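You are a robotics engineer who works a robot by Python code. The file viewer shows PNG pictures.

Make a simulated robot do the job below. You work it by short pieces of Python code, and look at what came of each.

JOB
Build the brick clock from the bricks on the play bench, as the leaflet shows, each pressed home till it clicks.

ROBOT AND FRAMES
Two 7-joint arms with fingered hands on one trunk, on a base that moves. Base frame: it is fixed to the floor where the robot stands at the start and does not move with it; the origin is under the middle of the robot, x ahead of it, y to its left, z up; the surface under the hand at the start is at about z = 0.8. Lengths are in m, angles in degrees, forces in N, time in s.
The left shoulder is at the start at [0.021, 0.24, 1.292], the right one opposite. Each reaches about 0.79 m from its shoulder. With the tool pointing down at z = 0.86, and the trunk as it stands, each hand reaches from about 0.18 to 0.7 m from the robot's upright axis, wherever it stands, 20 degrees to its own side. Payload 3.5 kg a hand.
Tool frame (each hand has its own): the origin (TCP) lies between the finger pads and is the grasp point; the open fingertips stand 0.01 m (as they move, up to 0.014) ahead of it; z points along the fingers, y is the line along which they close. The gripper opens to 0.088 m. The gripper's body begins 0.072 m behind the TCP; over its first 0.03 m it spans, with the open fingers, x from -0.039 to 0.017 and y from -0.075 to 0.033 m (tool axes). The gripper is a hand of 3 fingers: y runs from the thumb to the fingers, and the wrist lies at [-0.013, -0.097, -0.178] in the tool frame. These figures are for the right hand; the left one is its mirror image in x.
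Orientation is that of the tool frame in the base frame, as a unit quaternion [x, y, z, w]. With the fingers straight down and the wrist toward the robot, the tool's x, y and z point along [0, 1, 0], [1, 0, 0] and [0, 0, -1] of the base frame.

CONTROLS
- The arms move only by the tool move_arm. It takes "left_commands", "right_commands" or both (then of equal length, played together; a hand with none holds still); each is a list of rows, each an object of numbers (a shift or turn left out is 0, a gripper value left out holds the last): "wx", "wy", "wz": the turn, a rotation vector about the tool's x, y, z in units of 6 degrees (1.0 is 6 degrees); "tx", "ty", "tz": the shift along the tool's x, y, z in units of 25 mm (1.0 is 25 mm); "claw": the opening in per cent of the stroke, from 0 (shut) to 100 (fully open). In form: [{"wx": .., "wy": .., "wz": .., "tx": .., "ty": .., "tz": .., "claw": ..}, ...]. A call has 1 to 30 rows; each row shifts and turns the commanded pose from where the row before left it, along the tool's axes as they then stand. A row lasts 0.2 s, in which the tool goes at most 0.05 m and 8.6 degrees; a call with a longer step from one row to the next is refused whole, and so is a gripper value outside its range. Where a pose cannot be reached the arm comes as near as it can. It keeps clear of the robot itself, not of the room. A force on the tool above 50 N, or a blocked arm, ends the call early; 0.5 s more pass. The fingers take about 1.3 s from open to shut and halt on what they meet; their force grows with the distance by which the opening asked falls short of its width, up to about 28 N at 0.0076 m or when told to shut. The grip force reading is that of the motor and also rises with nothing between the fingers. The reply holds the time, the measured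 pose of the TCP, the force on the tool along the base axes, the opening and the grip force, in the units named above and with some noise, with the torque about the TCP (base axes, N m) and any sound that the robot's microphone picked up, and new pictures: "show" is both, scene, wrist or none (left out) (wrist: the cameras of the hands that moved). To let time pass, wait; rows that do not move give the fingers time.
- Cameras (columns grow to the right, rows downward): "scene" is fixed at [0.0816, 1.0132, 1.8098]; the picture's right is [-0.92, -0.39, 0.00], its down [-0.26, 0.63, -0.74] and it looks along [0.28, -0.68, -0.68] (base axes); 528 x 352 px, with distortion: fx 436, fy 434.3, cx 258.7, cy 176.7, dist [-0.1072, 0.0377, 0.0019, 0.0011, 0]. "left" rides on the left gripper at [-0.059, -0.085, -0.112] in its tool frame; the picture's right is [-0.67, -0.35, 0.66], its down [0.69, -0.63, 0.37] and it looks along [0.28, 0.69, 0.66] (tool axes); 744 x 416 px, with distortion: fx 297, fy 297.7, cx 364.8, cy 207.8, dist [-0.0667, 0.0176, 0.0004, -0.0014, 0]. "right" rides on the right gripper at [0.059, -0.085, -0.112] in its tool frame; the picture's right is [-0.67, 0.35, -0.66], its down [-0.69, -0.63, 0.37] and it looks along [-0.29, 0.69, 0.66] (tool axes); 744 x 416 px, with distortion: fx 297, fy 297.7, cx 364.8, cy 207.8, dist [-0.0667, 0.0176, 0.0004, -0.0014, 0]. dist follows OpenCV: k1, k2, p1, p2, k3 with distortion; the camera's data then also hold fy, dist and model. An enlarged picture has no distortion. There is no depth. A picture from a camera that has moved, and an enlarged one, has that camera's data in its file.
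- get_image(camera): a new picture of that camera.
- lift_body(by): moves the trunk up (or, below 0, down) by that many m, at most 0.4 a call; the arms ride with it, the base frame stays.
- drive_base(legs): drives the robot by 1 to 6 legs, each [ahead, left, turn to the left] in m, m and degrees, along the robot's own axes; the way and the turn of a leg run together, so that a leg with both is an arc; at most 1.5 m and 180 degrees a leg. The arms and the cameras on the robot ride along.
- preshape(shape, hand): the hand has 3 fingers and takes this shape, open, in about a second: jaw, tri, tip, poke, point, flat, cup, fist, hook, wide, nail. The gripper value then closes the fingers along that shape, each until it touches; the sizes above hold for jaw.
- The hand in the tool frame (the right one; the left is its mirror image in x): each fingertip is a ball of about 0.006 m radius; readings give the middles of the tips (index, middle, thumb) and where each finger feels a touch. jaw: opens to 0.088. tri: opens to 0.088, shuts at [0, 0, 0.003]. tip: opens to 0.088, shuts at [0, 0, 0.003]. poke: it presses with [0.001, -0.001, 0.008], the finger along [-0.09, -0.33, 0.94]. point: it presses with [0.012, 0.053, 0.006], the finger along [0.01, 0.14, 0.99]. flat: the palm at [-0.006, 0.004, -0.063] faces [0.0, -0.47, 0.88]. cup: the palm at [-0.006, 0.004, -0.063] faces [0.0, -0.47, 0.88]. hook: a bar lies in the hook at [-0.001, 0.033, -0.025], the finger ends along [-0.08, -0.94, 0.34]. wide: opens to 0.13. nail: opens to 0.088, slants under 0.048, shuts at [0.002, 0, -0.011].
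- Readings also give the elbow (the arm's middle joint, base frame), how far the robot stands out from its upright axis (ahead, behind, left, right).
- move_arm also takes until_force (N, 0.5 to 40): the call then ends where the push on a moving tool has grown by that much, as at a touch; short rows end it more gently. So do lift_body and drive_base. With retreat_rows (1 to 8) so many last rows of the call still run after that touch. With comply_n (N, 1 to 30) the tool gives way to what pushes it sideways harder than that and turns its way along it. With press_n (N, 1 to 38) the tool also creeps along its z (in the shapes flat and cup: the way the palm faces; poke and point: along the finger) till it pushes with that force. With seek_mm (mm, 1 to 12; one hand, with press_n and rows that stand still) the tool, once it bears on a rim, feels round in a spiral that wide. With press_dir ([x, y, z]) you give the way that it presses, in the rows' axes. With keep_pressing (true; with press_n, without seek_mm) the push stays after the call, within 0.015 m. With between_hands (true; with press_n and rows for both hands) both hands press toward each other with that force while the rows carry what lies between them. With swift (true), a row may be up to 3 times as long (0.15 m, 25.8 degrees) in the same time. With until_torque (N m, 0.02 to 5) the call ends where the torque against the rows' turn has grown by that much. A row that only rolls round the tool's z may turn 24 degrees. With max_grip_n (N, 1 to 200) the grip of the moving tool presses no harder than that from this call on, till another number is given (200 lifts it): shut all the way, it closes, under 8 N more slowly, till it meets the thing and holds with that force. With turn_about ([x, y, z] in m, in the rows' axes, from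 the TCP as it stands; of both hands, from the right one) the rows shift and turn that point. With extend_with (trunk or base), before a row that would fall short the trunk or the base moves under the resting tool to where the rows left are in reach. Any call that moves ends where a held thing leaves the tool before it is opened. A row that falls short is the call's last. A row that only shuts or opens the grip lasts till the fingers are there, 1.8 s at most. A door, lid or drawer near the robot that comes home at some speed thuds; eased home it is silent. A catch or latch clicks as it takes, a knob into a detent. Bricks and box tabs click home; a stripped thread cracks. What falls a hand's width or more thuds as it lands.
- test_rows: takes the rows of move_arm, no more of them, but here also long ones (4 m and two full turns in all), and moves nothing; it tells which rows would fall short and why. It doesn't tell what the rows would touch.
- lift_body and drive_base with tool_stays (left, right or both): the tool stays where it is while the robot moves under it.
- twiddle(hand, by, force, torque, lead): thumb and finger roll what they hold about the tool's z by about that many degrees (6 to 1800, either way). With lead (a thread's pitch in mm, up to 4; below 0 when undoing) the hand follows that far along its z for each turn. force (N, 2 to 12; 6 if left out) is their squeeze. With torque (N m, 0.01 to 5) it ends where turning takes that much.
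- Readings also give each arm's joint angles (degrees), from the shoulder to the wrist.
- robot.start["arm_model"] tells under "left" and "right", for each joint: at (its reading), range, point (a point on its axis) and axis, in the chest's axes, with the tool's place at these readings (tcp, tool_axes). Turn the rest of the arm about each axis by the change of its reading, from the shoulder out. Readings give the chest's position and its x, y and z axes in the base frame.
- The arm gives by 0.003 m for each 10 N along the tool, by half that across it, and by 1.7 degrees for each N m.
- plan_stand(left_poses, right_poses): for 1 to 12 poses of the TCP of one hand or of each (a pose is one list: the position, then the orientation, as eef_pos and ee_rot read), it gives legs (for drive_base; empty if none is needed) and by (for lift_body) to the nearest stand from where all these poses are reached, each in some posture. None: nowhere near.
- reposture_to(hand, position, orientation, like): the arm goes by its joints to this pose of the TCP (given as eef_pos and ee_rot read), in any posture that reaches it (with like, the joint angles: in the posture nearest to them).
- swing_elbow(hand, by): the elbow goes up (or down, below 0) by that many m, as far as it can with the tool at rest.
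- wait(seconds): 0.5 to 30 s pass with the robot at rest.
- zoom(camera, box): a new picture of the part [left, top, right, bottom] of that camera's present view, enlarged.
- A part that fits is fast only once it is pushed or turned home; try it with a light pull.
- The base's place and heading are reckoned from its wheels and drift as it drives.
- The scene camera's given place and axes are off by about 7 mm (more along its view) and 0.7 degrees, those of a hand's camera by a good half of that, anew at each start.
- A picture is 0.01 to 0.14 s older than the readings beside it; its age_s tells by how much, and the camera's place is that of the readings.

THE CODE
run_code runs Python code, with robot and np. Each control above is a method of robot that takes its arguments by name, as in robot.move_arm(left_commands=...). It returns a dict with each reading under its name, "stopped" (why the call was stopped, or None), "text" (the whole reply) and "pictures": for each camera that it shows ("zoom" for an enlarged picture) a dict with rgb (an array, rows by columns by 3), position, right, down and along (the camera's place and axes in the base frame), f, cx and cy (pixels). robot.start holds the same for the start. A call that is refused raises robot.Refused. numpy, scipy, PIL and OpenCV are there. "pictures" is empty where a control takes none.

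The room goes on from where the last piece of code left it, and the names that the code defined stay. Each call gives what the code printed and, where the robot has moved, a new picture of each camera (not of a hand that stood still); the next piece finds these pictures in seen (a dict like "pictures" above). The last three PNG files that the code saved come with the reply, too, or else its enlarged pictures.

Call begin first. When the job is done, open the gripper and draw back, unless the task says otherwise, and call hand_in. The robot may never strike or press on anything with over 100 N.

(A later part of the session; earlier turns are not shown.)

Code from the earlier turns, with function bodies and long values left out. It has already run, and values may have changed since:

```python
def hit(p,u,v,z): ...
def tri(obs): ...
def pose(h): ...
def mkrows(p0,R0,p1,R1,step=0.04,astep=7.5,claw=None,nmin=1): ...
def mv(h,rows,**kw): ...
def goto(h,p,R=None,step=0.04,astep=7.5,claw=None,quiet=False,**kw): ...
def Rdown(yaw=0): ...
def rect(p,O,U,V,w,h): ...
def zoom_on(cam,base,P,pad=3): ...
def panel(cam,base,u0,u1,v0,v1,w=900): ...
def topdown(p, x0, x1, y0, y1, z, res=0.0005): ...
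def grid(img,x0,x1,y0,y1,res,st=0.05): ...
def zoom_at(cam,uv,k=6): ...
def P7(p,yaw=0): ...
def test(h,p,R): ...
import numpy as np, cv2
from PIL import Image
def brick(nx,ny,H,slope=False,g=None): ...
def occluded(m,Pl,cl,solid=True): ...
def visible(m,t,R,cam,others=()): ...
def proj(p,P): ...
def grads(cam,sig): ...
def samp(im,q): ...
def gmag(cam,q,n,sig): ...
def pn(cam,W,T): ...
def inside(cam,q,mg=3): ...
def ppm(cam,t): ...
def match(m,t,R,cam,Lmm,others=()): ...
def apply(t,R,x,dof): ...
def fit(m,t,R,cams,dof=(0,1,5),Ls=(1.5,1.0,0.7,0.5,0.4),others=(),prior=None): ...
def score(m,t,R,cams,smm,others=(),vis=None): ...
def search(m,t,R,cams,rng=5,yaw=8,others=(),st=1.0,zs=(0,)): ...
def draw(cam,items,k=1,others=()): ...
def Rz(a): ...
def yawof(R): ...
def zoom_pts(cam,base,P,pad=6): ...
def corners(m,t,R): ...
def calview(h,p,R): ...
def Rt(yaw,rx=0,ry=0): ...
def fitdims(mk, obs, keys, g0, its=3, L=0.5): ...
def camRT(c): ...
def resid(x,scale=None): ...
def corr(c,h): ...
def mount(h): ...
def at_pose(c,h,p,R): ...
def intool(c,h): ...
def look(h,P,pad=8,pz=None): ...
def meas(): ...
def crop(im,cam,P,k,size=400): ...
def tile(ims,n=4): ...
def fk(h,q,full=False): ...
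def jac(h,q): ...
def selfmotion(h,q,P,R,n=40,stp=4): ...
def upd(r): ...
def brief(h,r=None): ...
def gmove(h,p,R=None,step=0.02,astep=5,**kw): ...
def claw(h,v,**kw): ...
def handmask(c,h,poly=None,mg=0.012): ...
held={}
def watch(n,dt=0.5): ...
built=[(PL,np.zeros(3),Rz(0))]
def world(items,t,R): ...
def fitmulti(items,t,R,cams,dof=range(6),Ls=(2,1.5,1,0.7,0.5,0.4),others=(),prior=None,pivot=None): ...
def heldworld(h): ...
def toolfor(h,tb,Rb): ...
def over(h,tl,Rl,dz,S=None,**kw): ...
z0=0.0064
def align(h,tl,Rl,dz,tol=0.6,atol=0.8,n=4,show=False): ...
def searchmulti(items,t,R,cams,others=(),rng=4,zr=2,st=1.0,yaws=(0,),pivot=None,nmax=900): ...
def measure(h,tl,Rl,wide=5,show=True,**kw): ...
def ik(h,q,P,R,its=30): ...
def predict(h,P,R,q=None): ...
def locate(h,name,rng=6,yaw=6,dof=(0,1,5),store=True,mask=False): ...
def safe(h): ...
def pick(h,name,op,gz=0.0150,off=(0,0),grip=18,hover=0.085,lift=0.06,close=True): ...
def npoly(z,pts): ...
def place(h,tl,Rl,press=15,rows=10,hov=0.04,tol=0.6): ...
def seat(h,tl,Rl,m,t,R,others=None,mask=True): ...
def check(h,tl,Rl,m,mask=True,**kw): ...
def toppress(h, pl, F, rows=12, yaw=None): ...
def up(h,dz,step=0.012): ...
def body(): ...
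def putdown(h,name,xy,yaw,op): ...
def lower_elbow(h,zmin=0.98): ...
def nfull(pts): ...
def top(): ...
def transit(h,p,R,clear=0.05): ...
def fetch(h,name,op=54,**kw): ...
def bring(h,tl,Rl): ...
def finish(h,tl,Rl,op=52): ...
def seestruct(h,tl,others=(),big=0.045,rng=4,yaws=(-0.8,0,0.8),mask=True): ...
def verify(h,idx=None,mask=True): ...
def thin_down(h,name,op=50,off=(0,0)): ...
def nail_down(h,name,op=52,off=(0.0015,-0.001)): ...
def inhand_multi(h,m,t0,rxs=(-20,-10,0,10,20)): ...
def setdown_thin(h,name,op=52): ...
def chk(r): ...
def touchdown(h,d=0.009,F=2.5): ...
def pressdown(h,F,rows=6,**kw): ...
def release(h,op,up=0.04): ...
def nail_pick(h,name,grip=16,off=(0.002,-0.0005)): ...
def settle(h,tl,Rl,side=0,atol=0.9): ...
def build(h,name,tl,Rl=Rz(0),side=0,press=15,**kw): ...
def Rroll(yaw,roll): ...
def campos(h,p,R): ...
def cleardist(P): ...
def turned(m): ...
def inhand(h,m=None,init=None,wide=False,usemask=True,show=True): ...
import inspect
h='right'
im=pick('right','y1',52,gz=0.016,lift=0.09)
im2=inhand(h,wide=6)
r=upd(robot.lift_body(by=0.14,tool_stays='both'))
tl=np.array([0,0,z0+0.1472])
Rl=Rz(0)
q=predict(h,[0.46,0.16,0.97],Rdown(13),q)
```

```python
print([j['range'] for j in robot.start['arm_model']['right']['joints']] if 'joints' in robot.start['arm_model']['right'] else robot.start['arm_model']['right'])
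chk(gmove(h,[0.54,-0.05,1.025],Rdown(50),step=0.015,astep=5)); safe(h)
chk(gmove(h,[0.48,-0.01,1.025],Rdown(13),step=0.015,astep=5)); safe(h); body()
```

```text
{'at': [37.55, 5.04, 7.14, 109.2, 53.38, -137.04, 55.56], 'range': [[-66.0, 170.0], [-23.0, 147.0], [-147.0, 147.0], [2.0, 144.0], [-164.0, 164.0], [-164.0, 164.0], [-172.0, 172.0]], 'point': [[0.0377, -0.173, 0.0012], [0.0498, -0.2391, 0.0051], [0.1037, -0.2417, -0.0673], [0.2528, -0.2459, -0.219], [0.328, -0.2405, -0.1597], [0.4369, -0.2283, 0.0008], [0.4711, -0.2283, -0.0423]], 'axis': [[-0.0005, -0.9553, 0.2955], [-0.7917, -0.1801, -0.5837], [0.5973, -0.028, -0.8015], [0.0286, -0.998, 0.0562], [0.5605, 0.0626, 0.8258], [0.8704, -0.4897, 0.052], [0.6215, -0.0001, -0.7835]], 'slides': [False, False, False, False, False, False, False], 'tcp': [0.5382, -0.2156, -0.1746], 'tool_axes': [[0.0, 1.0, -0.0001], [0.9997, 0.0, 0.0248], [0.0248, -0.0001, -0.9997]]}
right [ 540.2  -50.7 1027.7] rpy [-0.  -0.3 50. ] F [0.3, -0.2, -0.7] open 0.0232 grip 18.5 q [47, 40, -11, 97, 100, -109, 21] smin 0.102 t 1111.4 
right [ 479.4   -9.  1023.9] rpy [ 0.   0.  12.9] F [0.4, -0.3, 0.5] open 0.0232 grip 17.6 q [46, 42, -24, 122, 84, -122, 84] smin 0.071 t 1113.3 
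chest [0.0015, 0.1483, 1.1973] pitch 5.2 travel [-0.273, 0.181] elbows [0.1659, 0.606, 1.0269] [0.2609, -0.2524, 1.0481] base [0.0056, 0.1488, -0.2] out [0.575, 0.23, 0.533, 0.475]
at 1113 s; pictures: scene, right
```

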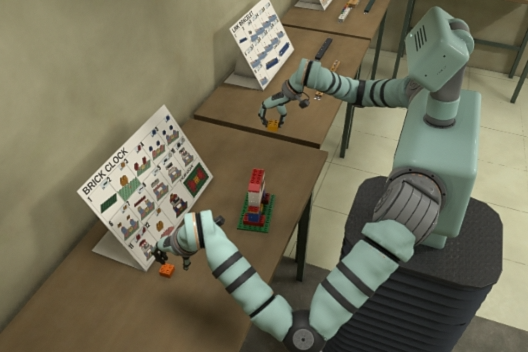

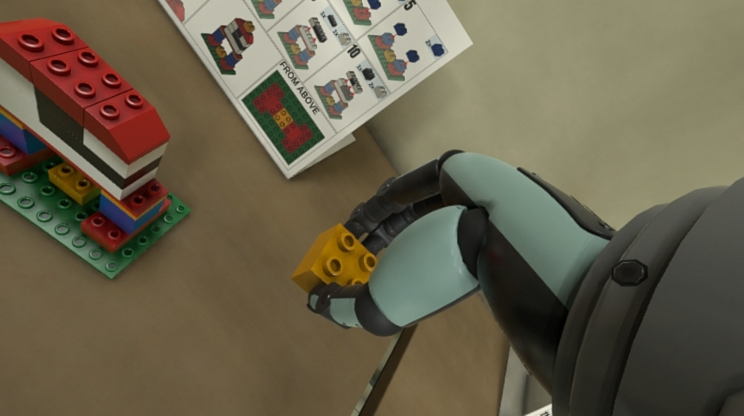

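```python
im=bring(h,tl,Rl); brief(h)
chk(over(h,tl,Rl,0.032,step=0.008)); safe(h)
M=measure(h,tl,Rl)
Image.fromarray(M['im1']).save('a.png'); Image.fromarray(M['im2']).save('b.png')
```

```text
in hand [ -2.27   0.31 -15.62] [ 0.26  0.15 -2.1 ] {'n': 220, 'med': 0.027, 'score': 3.14}
right [ 459.8  158.9 1023.9] rpy [ 0.6  0.2 12.3] F [0.0, 0.4, -0.3] open 0.0229 grip 18.1 q [62, 21, -43, 112, 80, -133, 108] smin 0.065 t 1115.2 
right [ 465.   159.5 1001.6] rpy [ 0.1 -0.2 14.6] F [-0.5, 0.2, -0.1] open 0.023 grip 17.6 q [60, 21, -45, 111, 74, -126, 100] smin 0.071 t 1116.3 
in hand [ -2.24   0.37 -15.49] [ 0.49  0.56 -2.35] {'n': 221, 'med': 0.025, 'score': 3.06}
struct [461.  160.1 800.6] [ 0.01 -0.16 12.95] {'n': 7517, 'med': 0.108}
  OFFSET [ 2.03 -1.12 31.89] [ 0.63  0.54 -0.67]
at 1116 s; pictures: scene, right, a.png, b.png
```

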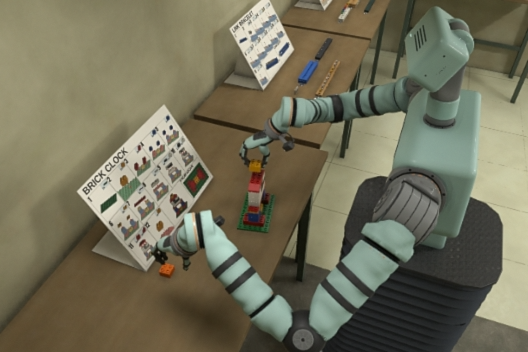

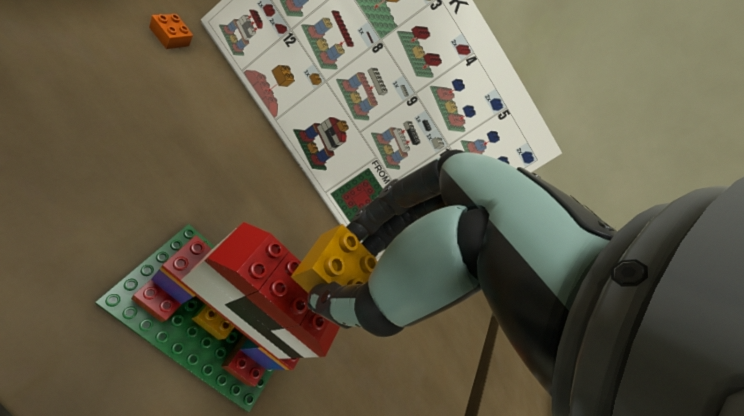

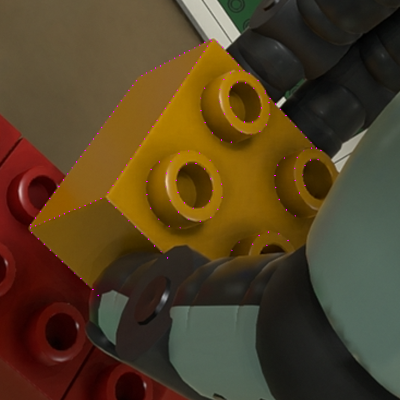

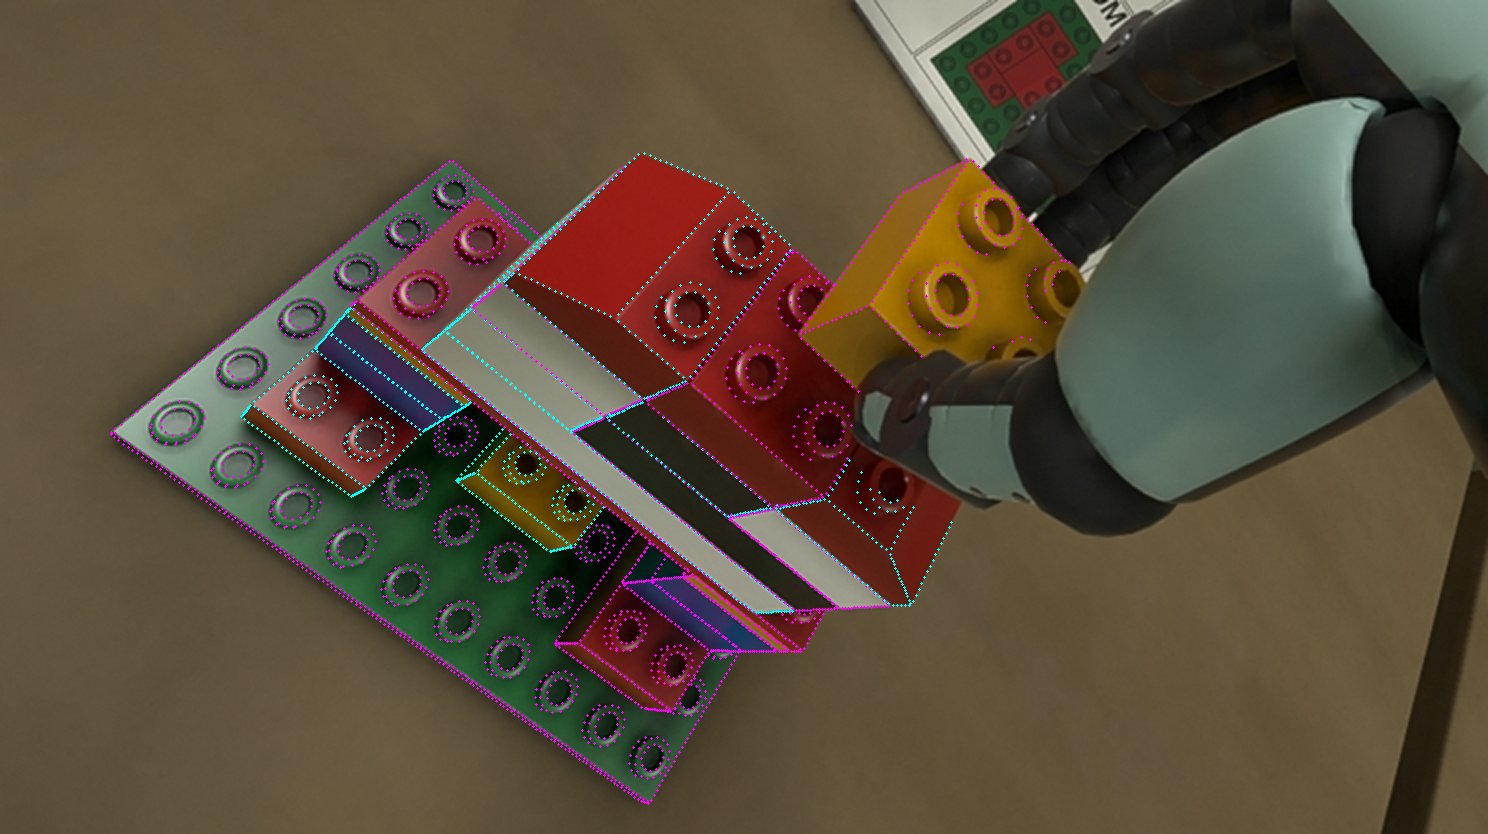

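```python
M=settle(h,tl,Rl); brief(h)
Image.fromarray(M['im1']).save('a.png'); Image.fromarray(M['im2']).save('b.png')
```

```text
right [460.6 160.3 999.2] rpy [-0.9 -0.7 15.7] F [0.8, 0.2, 1.0] open 0.0237 grip 17.7 q [60, 21, -45, 112, 73, -127, 100] smin 0.070 t 1117.0 
  OFFSET [-1.    0.29 31.65] [0.01 0.43 0.25]
  OFFSET [ 0.22 -0.77  8.07] [0.09 0.35 1.29]
  OFFSET [-0.15  0.51  7.66] [-1.43 -0.53 -0.05]
  OFFSET [ 0.12 -0.17  7.12] [-0.23  0.29 -0.02]
   >> stopped in row 6 (right hand): the force on the tool changed by as much as was asked; the commanded pose now lies on the row's line, as far along as the tool got
  OFFSET [-0.49  0.04  3.63] [-0.21  0.35  0.33]
right [462.9 161.8 971.6] rpy [ 0.5 -0.8 14.1] F [-0.1, -0.1, 2.0] open 0.0236 grip 17.9 q [56, 21, -47, 111, 67, -121, 98] smin 0.074 t 1121.1 stopped in row 6 (right hand): the force on the tool changed by as much as was asked; the commanded pose now lies on the row's line, as far along as the tool got
at 1121 s; pictures: scene, right, a.png, b.png
```

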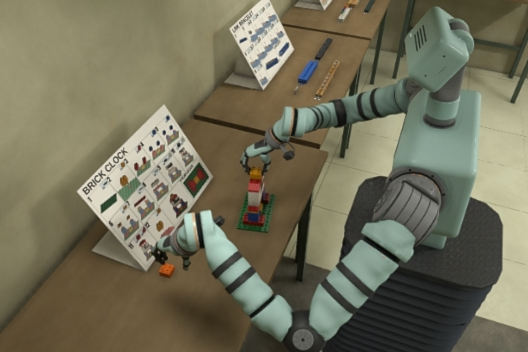

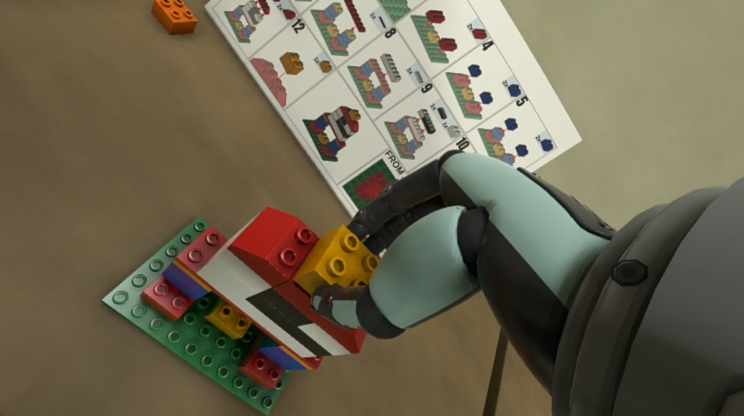

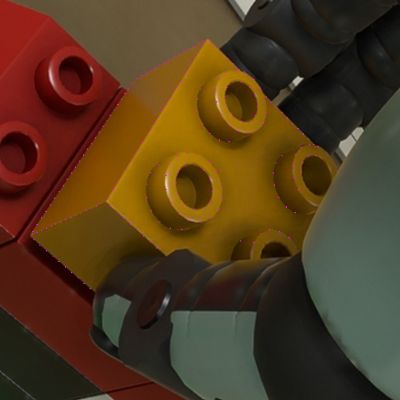

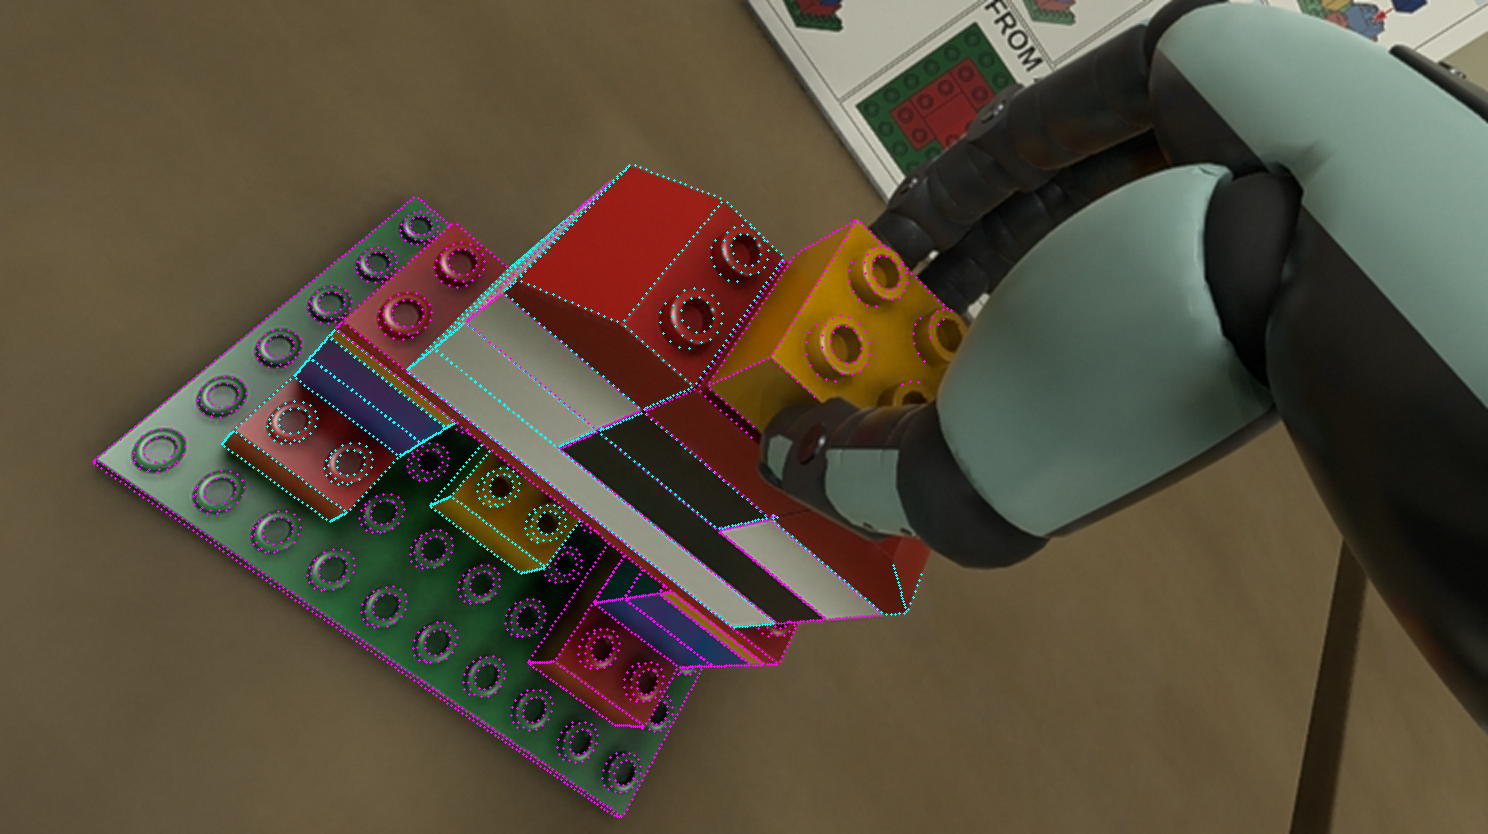

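```python
r=pressdown(h,15,10); print('CLICK' if 'click' in r['text'] else 'no click')
M=measure(h,tl,Rl)
Image.fromarray(M['im1']).save('a.png'); Image.fromarray(M['im2']).save('b.png')
```

```text
>> heard: click
right [463.5 162.3 967.9] rpy [ 0.5 -0.9 14.1] F [0.1, 0.1, 13.9] open 0.0253 grip 17.6 q [56, 21, -47, 111, 65, -120, 97] smin 0.075 t 1123.2 
CLICK
in hand [ -2.06  -0.91 -13.7 ] [-0.75  0.62 -0.57] {'n': 213, 'med': 0.038, 'score': 3.15}
struct [462.2 160.9 800.3] [-0.09  0.05 13.11] {'n': 7207, 'med': 0.105}
  OFFSET [-0.42  0.06  0.3 ] [-0.11 -0.31  0.45]
at 1123 s; pictures: scene, right, a.png, b.png
```

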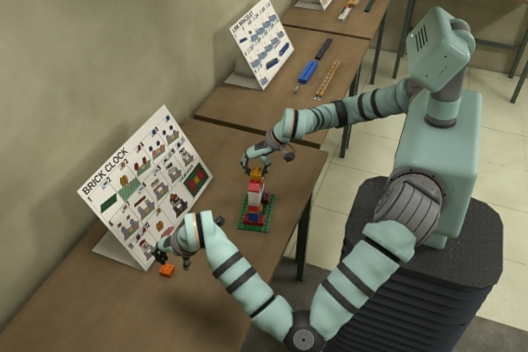

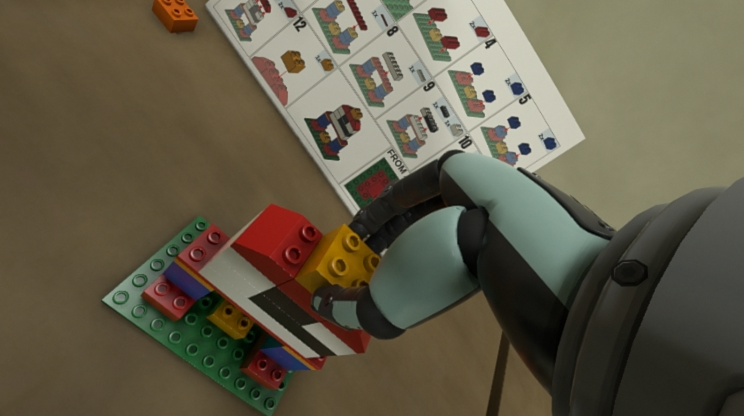

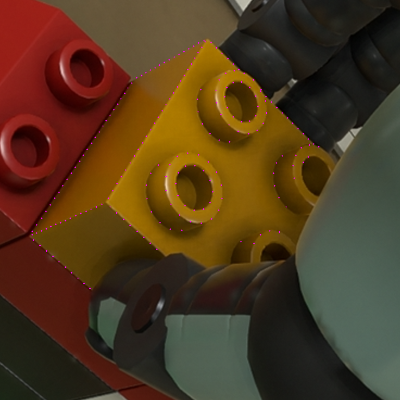

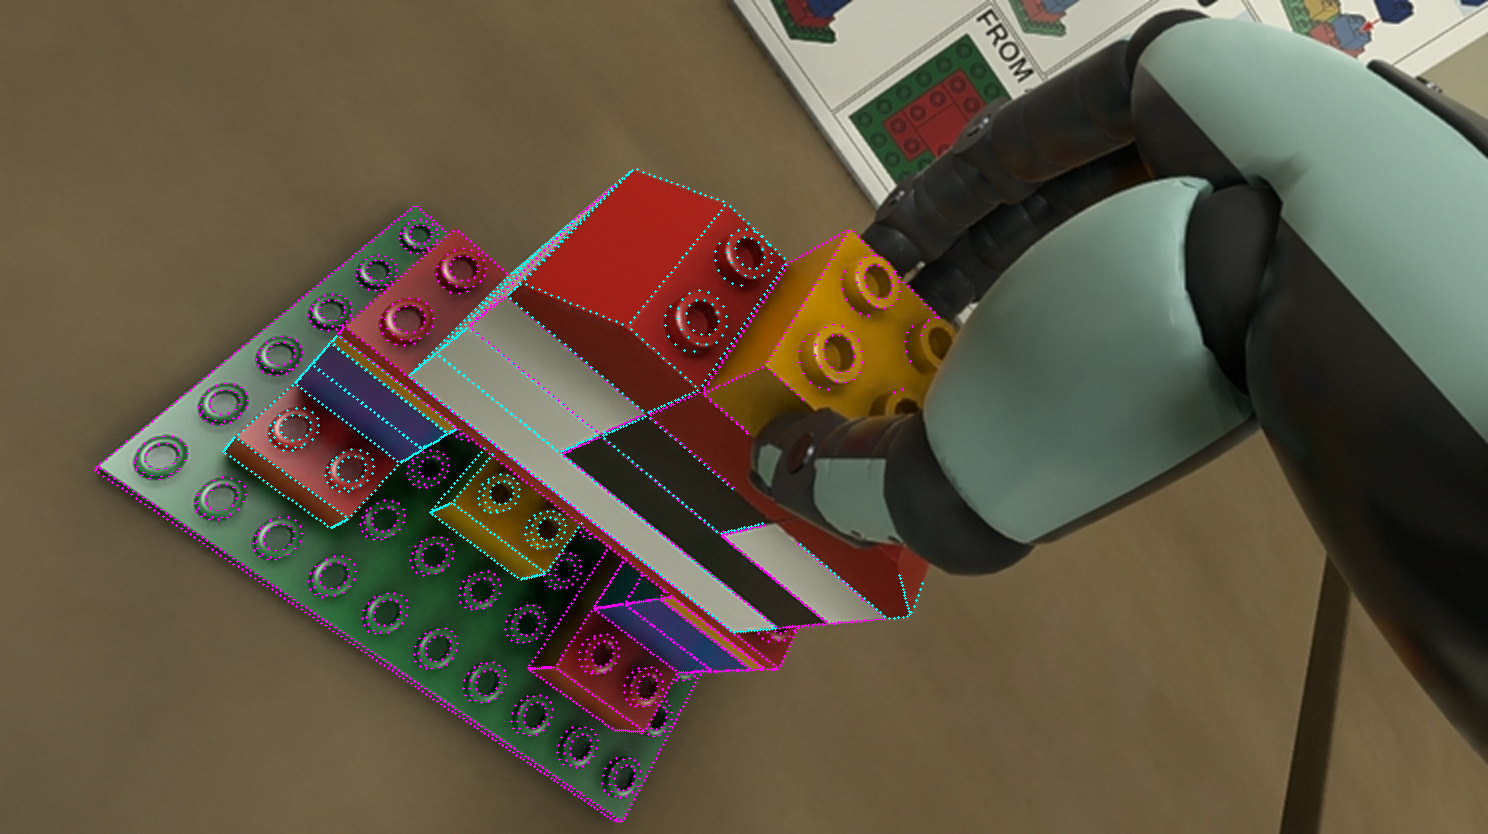

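```python
im=finish(h,tl,Rl); Image.fromarray(im).save('b.png'); print(len(built))
```

```text
eased [-0.24, 0.39, 14.12] [1.8, 1.3, 8.4]
right [463.4 161.9 968.5] rpy [ 0.5 -0.9 14.1] F [0.1, 0.0, 0.8] open 0.045 grip 0.1 q [56, 21, -47, 111, 66, -120, 98] smin 0.074 t 1127.1 
right [ 463.   161.2 1023. ] rpy [ 0.5 -0.9 14.1] F [-0.2, 0.2, 0.2] open 0.045 grip 0.1 q [62, 21, -43, 112, 78, -130, 104] smin 0.068 t 1129.9 
struct [461.1 160.1 800.8] [-0.02 -0.25 13.44] {'n': 7333, 'med': 0.11}
SEAT [-0.22 -0.04  0.15] [ 0.01 -0.22  0.24] {'n': 276, 'med': 0.025, 'score': 3.26}
21
at 1130 s; pictures: scene, right, b.png
```

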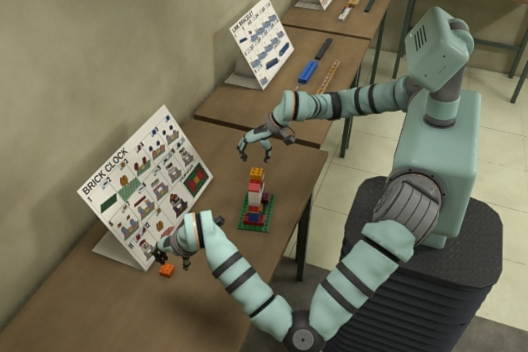

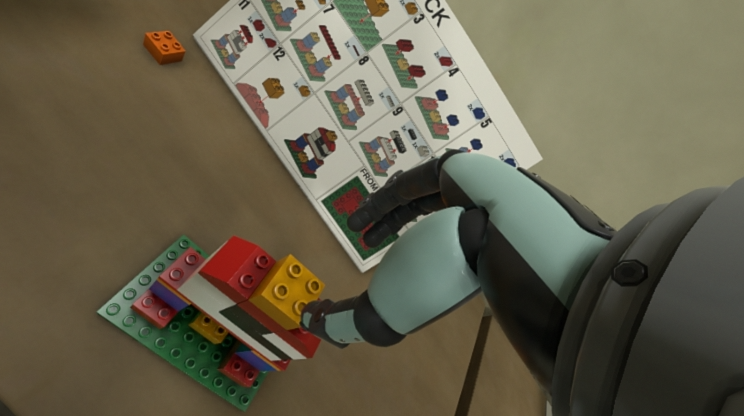

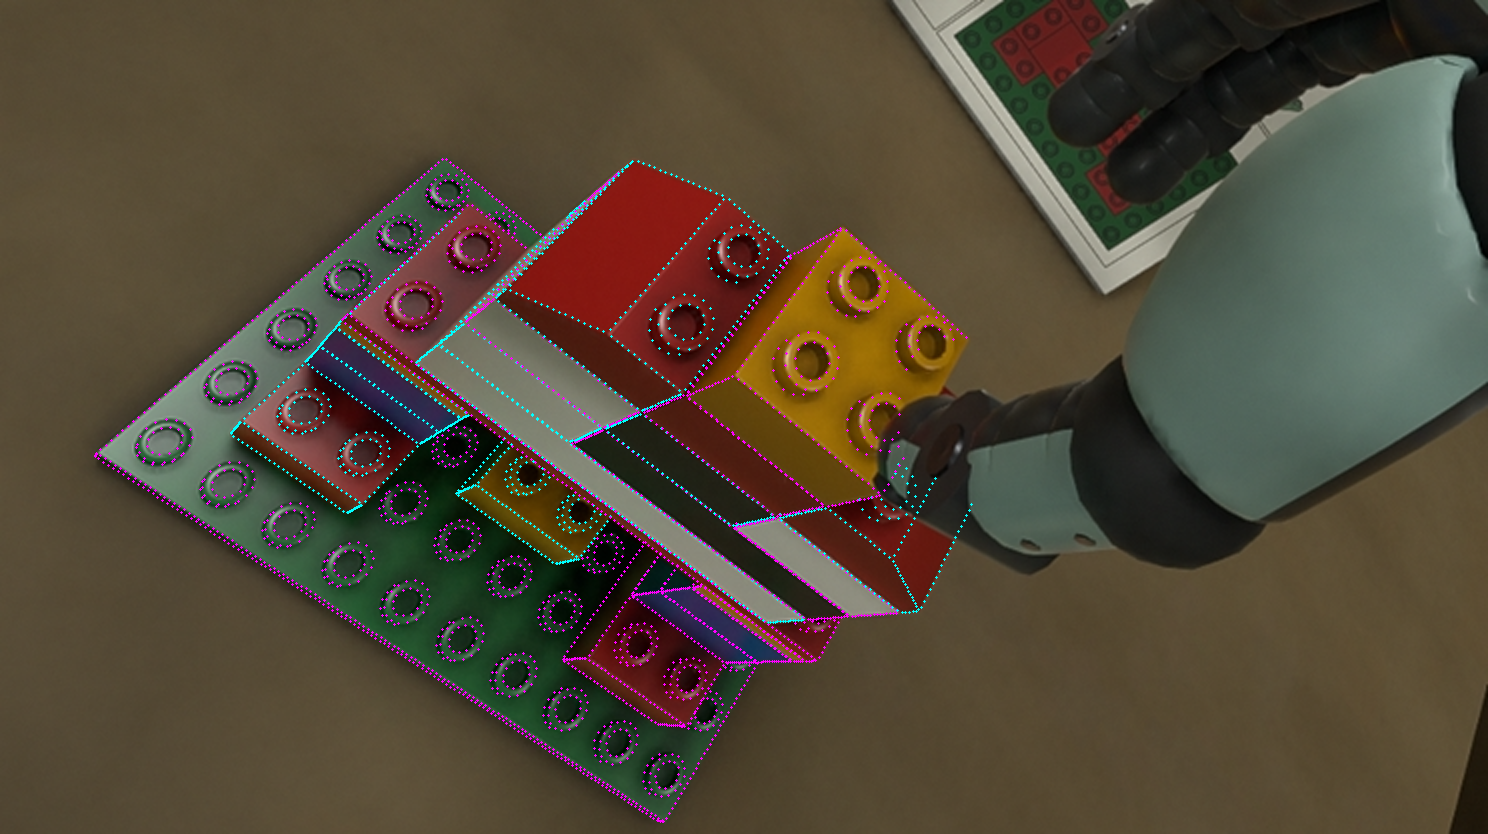

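```python
r=robot.zoom(camera='right',box=[265,105,365,205]); a=r['pictures']['zoom']['rgb']; Image.fromarray(a).save('a.png')
r=robot.zoom(camera='right',box=[330,110,450,200]); a=r['pictures']['zoom']['rgb']; Image.fromarray(a).save('b.png')
chk(gmove(h,[0.46,0.13,1.05],Rdown(14),step=0.012)); safe(h)
q=predict(h,[0.42,-0.02,1.04],Rdown(30))
q=predict(h,[0.40,-0.06,0.98],Rdown(45),q)
for b in built: print(b[0].get('name',''),b[0].get('col',''),(b[1]*1e3).round(1),round(yawof(b[2])))
```

```text
right [ 460.2  129.7 1049.6] rpy [-0.1 -0.4 14.2] F [-0.7, 0.2, -0.2] open 0.045 grip 0.0 q [64, 27, -40, 116, 87, -135, 108] smin 0.065 t 1131.2 
predict [  39.   46.  -14.  132.   97. -122.   70.] smin 0.074 err 0.0000
predict [  21.   41.   -3.  130.   97. -114.   37.] smin 0.084 err 0.0000
  [0. 0. 0.] 0
  [0.  0.  6.4] 0
  [  0.  -48.    6.4] 0
  [ 0.  48.   6.4] 0
  [  0.  -48.   25.6] 0
  [ 0.  48.  25.6] 0
  [  0.  -48.   44.8] 0
  [ 0.  48.  44.8] 0
  [  0. -48.  64.] 0
  [ 0. 48. 64.] 0
  [ 0.   0.  70.4] 0
  [ 0.   0.  76.8] 0
  [  0. -16.  96.] 0
  [ 0. 32. 96.] 0
  [  0.   32.  115.2] 0
  [  0.    0.  115.2] 0
  [  0.  -32.  115.2] 0
  [  0.  -32.  134.4] 0
  [  0.    0.  134.4] 0
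  [  0.   32.  134.4] 0
  [  0.    0.  153.6] 0
at 1131 s; pictures: scene, right, a.png, b.png
```

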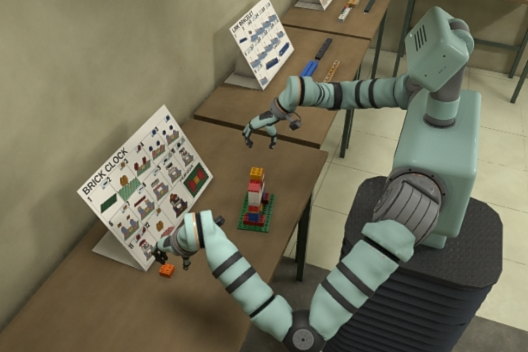

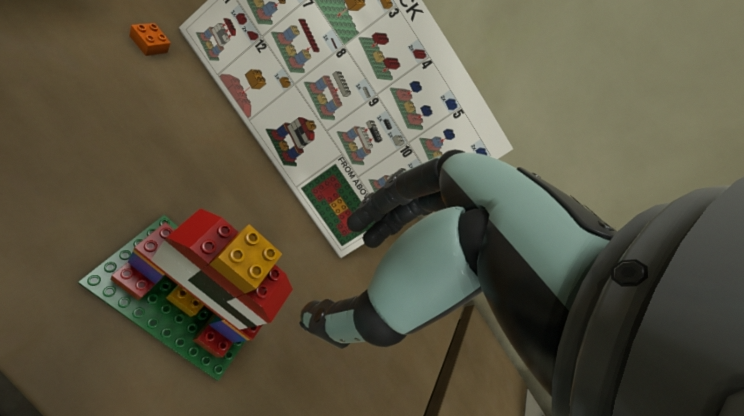

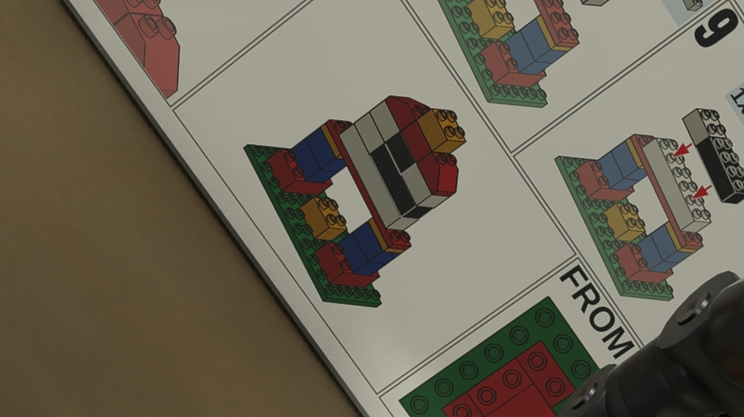

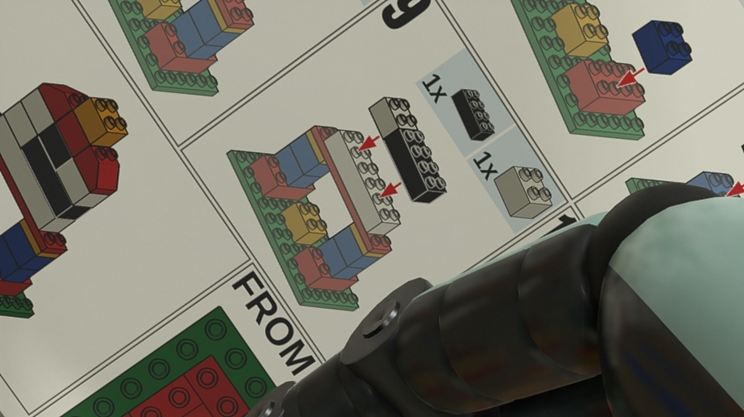

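```python
chk(gmove(h,[0.42,-0.02,1.04],Rdown(28),step=0.018)); safe(h)
chk(gmove(h,[0.39,-0.03,0.99],Rdown(42),step=0.015)); safe(h); body()
im=verify(h,list(range(1,21))); Image.fromarray(im).save('b.png')
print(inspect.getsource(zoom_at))
```

```text
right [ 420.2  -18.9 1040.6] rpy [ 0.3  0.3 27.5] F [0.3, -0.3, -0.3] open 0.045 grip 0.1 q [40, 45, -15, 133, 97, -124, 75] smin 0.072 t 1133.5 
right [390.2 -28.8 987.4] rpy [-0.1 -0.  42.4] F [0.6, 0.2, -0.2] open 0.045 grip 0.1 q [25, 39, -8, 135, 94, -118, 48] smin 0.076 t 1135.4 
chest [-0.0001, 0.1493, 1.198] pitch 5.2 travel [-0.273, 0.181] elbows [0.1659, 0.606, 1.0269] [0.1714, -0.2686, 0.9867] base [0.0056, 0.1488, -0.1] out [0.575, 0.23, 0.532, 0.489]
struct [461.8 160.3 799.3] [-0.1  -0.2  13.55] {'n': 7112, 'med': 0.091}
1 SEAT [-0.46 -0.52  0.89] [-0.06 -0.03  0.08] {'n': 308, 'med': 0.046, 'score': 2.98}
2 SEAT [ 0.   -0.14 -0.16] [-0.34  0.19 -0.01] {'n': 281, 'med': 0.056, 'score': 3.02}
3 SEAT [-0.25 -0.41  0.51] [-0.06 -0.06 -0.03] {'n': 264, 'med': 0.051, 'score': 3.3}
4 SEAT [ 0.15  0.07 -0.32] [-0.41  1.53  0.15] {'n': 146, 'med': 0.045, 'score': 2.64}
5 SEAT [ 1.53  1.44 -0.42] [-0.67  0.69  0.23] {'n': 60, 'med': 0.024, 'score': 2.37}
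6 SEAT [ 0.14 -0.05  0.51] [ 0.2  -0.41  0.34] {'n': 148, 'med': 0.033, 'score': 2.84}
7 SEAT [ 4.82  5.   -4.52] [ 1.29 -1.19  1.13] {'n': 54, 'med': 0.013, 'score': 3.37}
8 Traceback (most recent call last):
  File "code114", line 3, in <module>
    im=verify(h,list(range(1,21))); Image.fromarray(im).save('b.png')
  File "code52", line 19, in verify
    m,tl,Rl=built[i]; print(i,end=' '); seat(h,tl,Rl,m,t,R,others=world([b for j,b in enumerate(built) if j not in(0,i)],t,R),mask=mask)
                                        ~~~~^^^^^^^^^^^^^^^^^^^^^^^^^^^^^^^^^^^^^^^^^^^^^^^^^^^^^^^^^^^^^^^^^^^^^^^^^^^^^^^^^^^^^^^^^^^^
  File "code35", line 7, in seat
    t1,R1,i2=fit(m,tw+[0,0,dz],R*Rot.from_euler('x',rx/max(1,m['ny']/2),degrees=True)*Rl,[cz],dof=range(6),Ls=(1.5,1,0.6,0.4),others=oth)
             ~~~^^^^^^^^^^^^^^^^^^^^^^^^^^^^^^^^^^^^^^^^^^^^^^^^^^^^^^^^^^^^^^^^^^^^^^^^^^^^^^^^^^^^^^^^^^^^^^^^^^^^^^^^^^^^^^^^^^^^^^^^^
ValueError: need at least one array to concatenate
at 1135 s; pictures: scene, right, 1703_zoom.png, 1704_zoom.png, 1705_zoom.png
```

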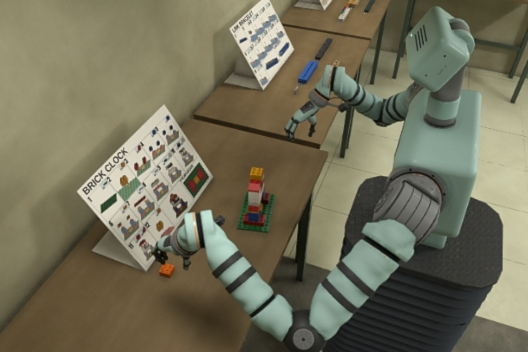

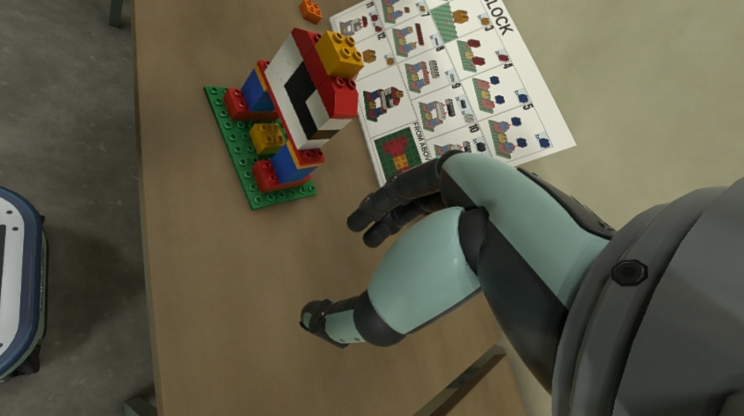

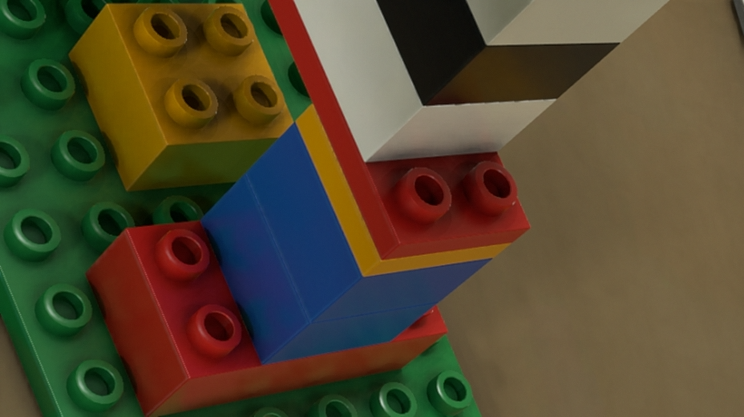

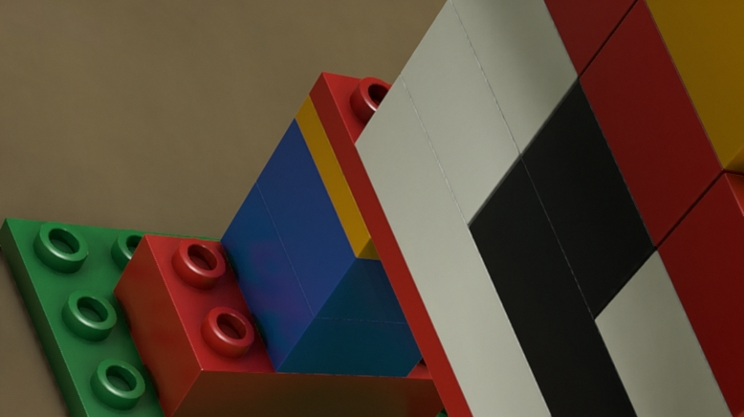

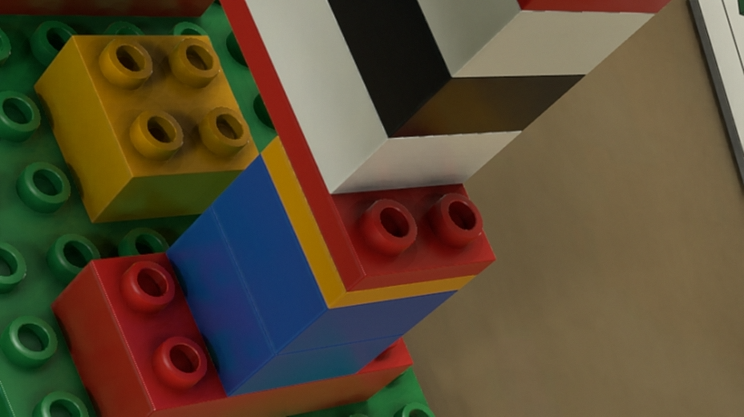

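```python
im=verify(h,[]); Image.fromarray(im).save('a.png')
r=robot.zoom(camera='right',box=[190,10,430,220]); a=r['pictures']['zoom']['rgb']
Image.fromarray(a).resize((a.shape[1]*2,a.shape[0]*2),Image.LANCZOS).rotate(62,expand=True).save('b.png')
r=robot.zoom(camera='scene',box=[60,95,340,285]); a=r['pictures']['zoom']['rgb']; Image.fromarray(a).resize((a.shape[1]*2,a.shape[0]*2),Image.LANCZOS).save('c.png')
```

```text
struct [461.8 160.3 799.3] [-0.1  -0.18 13.56] {'n': 7082, 'med': 0.09}
at 1135 s; pictures: a.png, b.png, c.png
```

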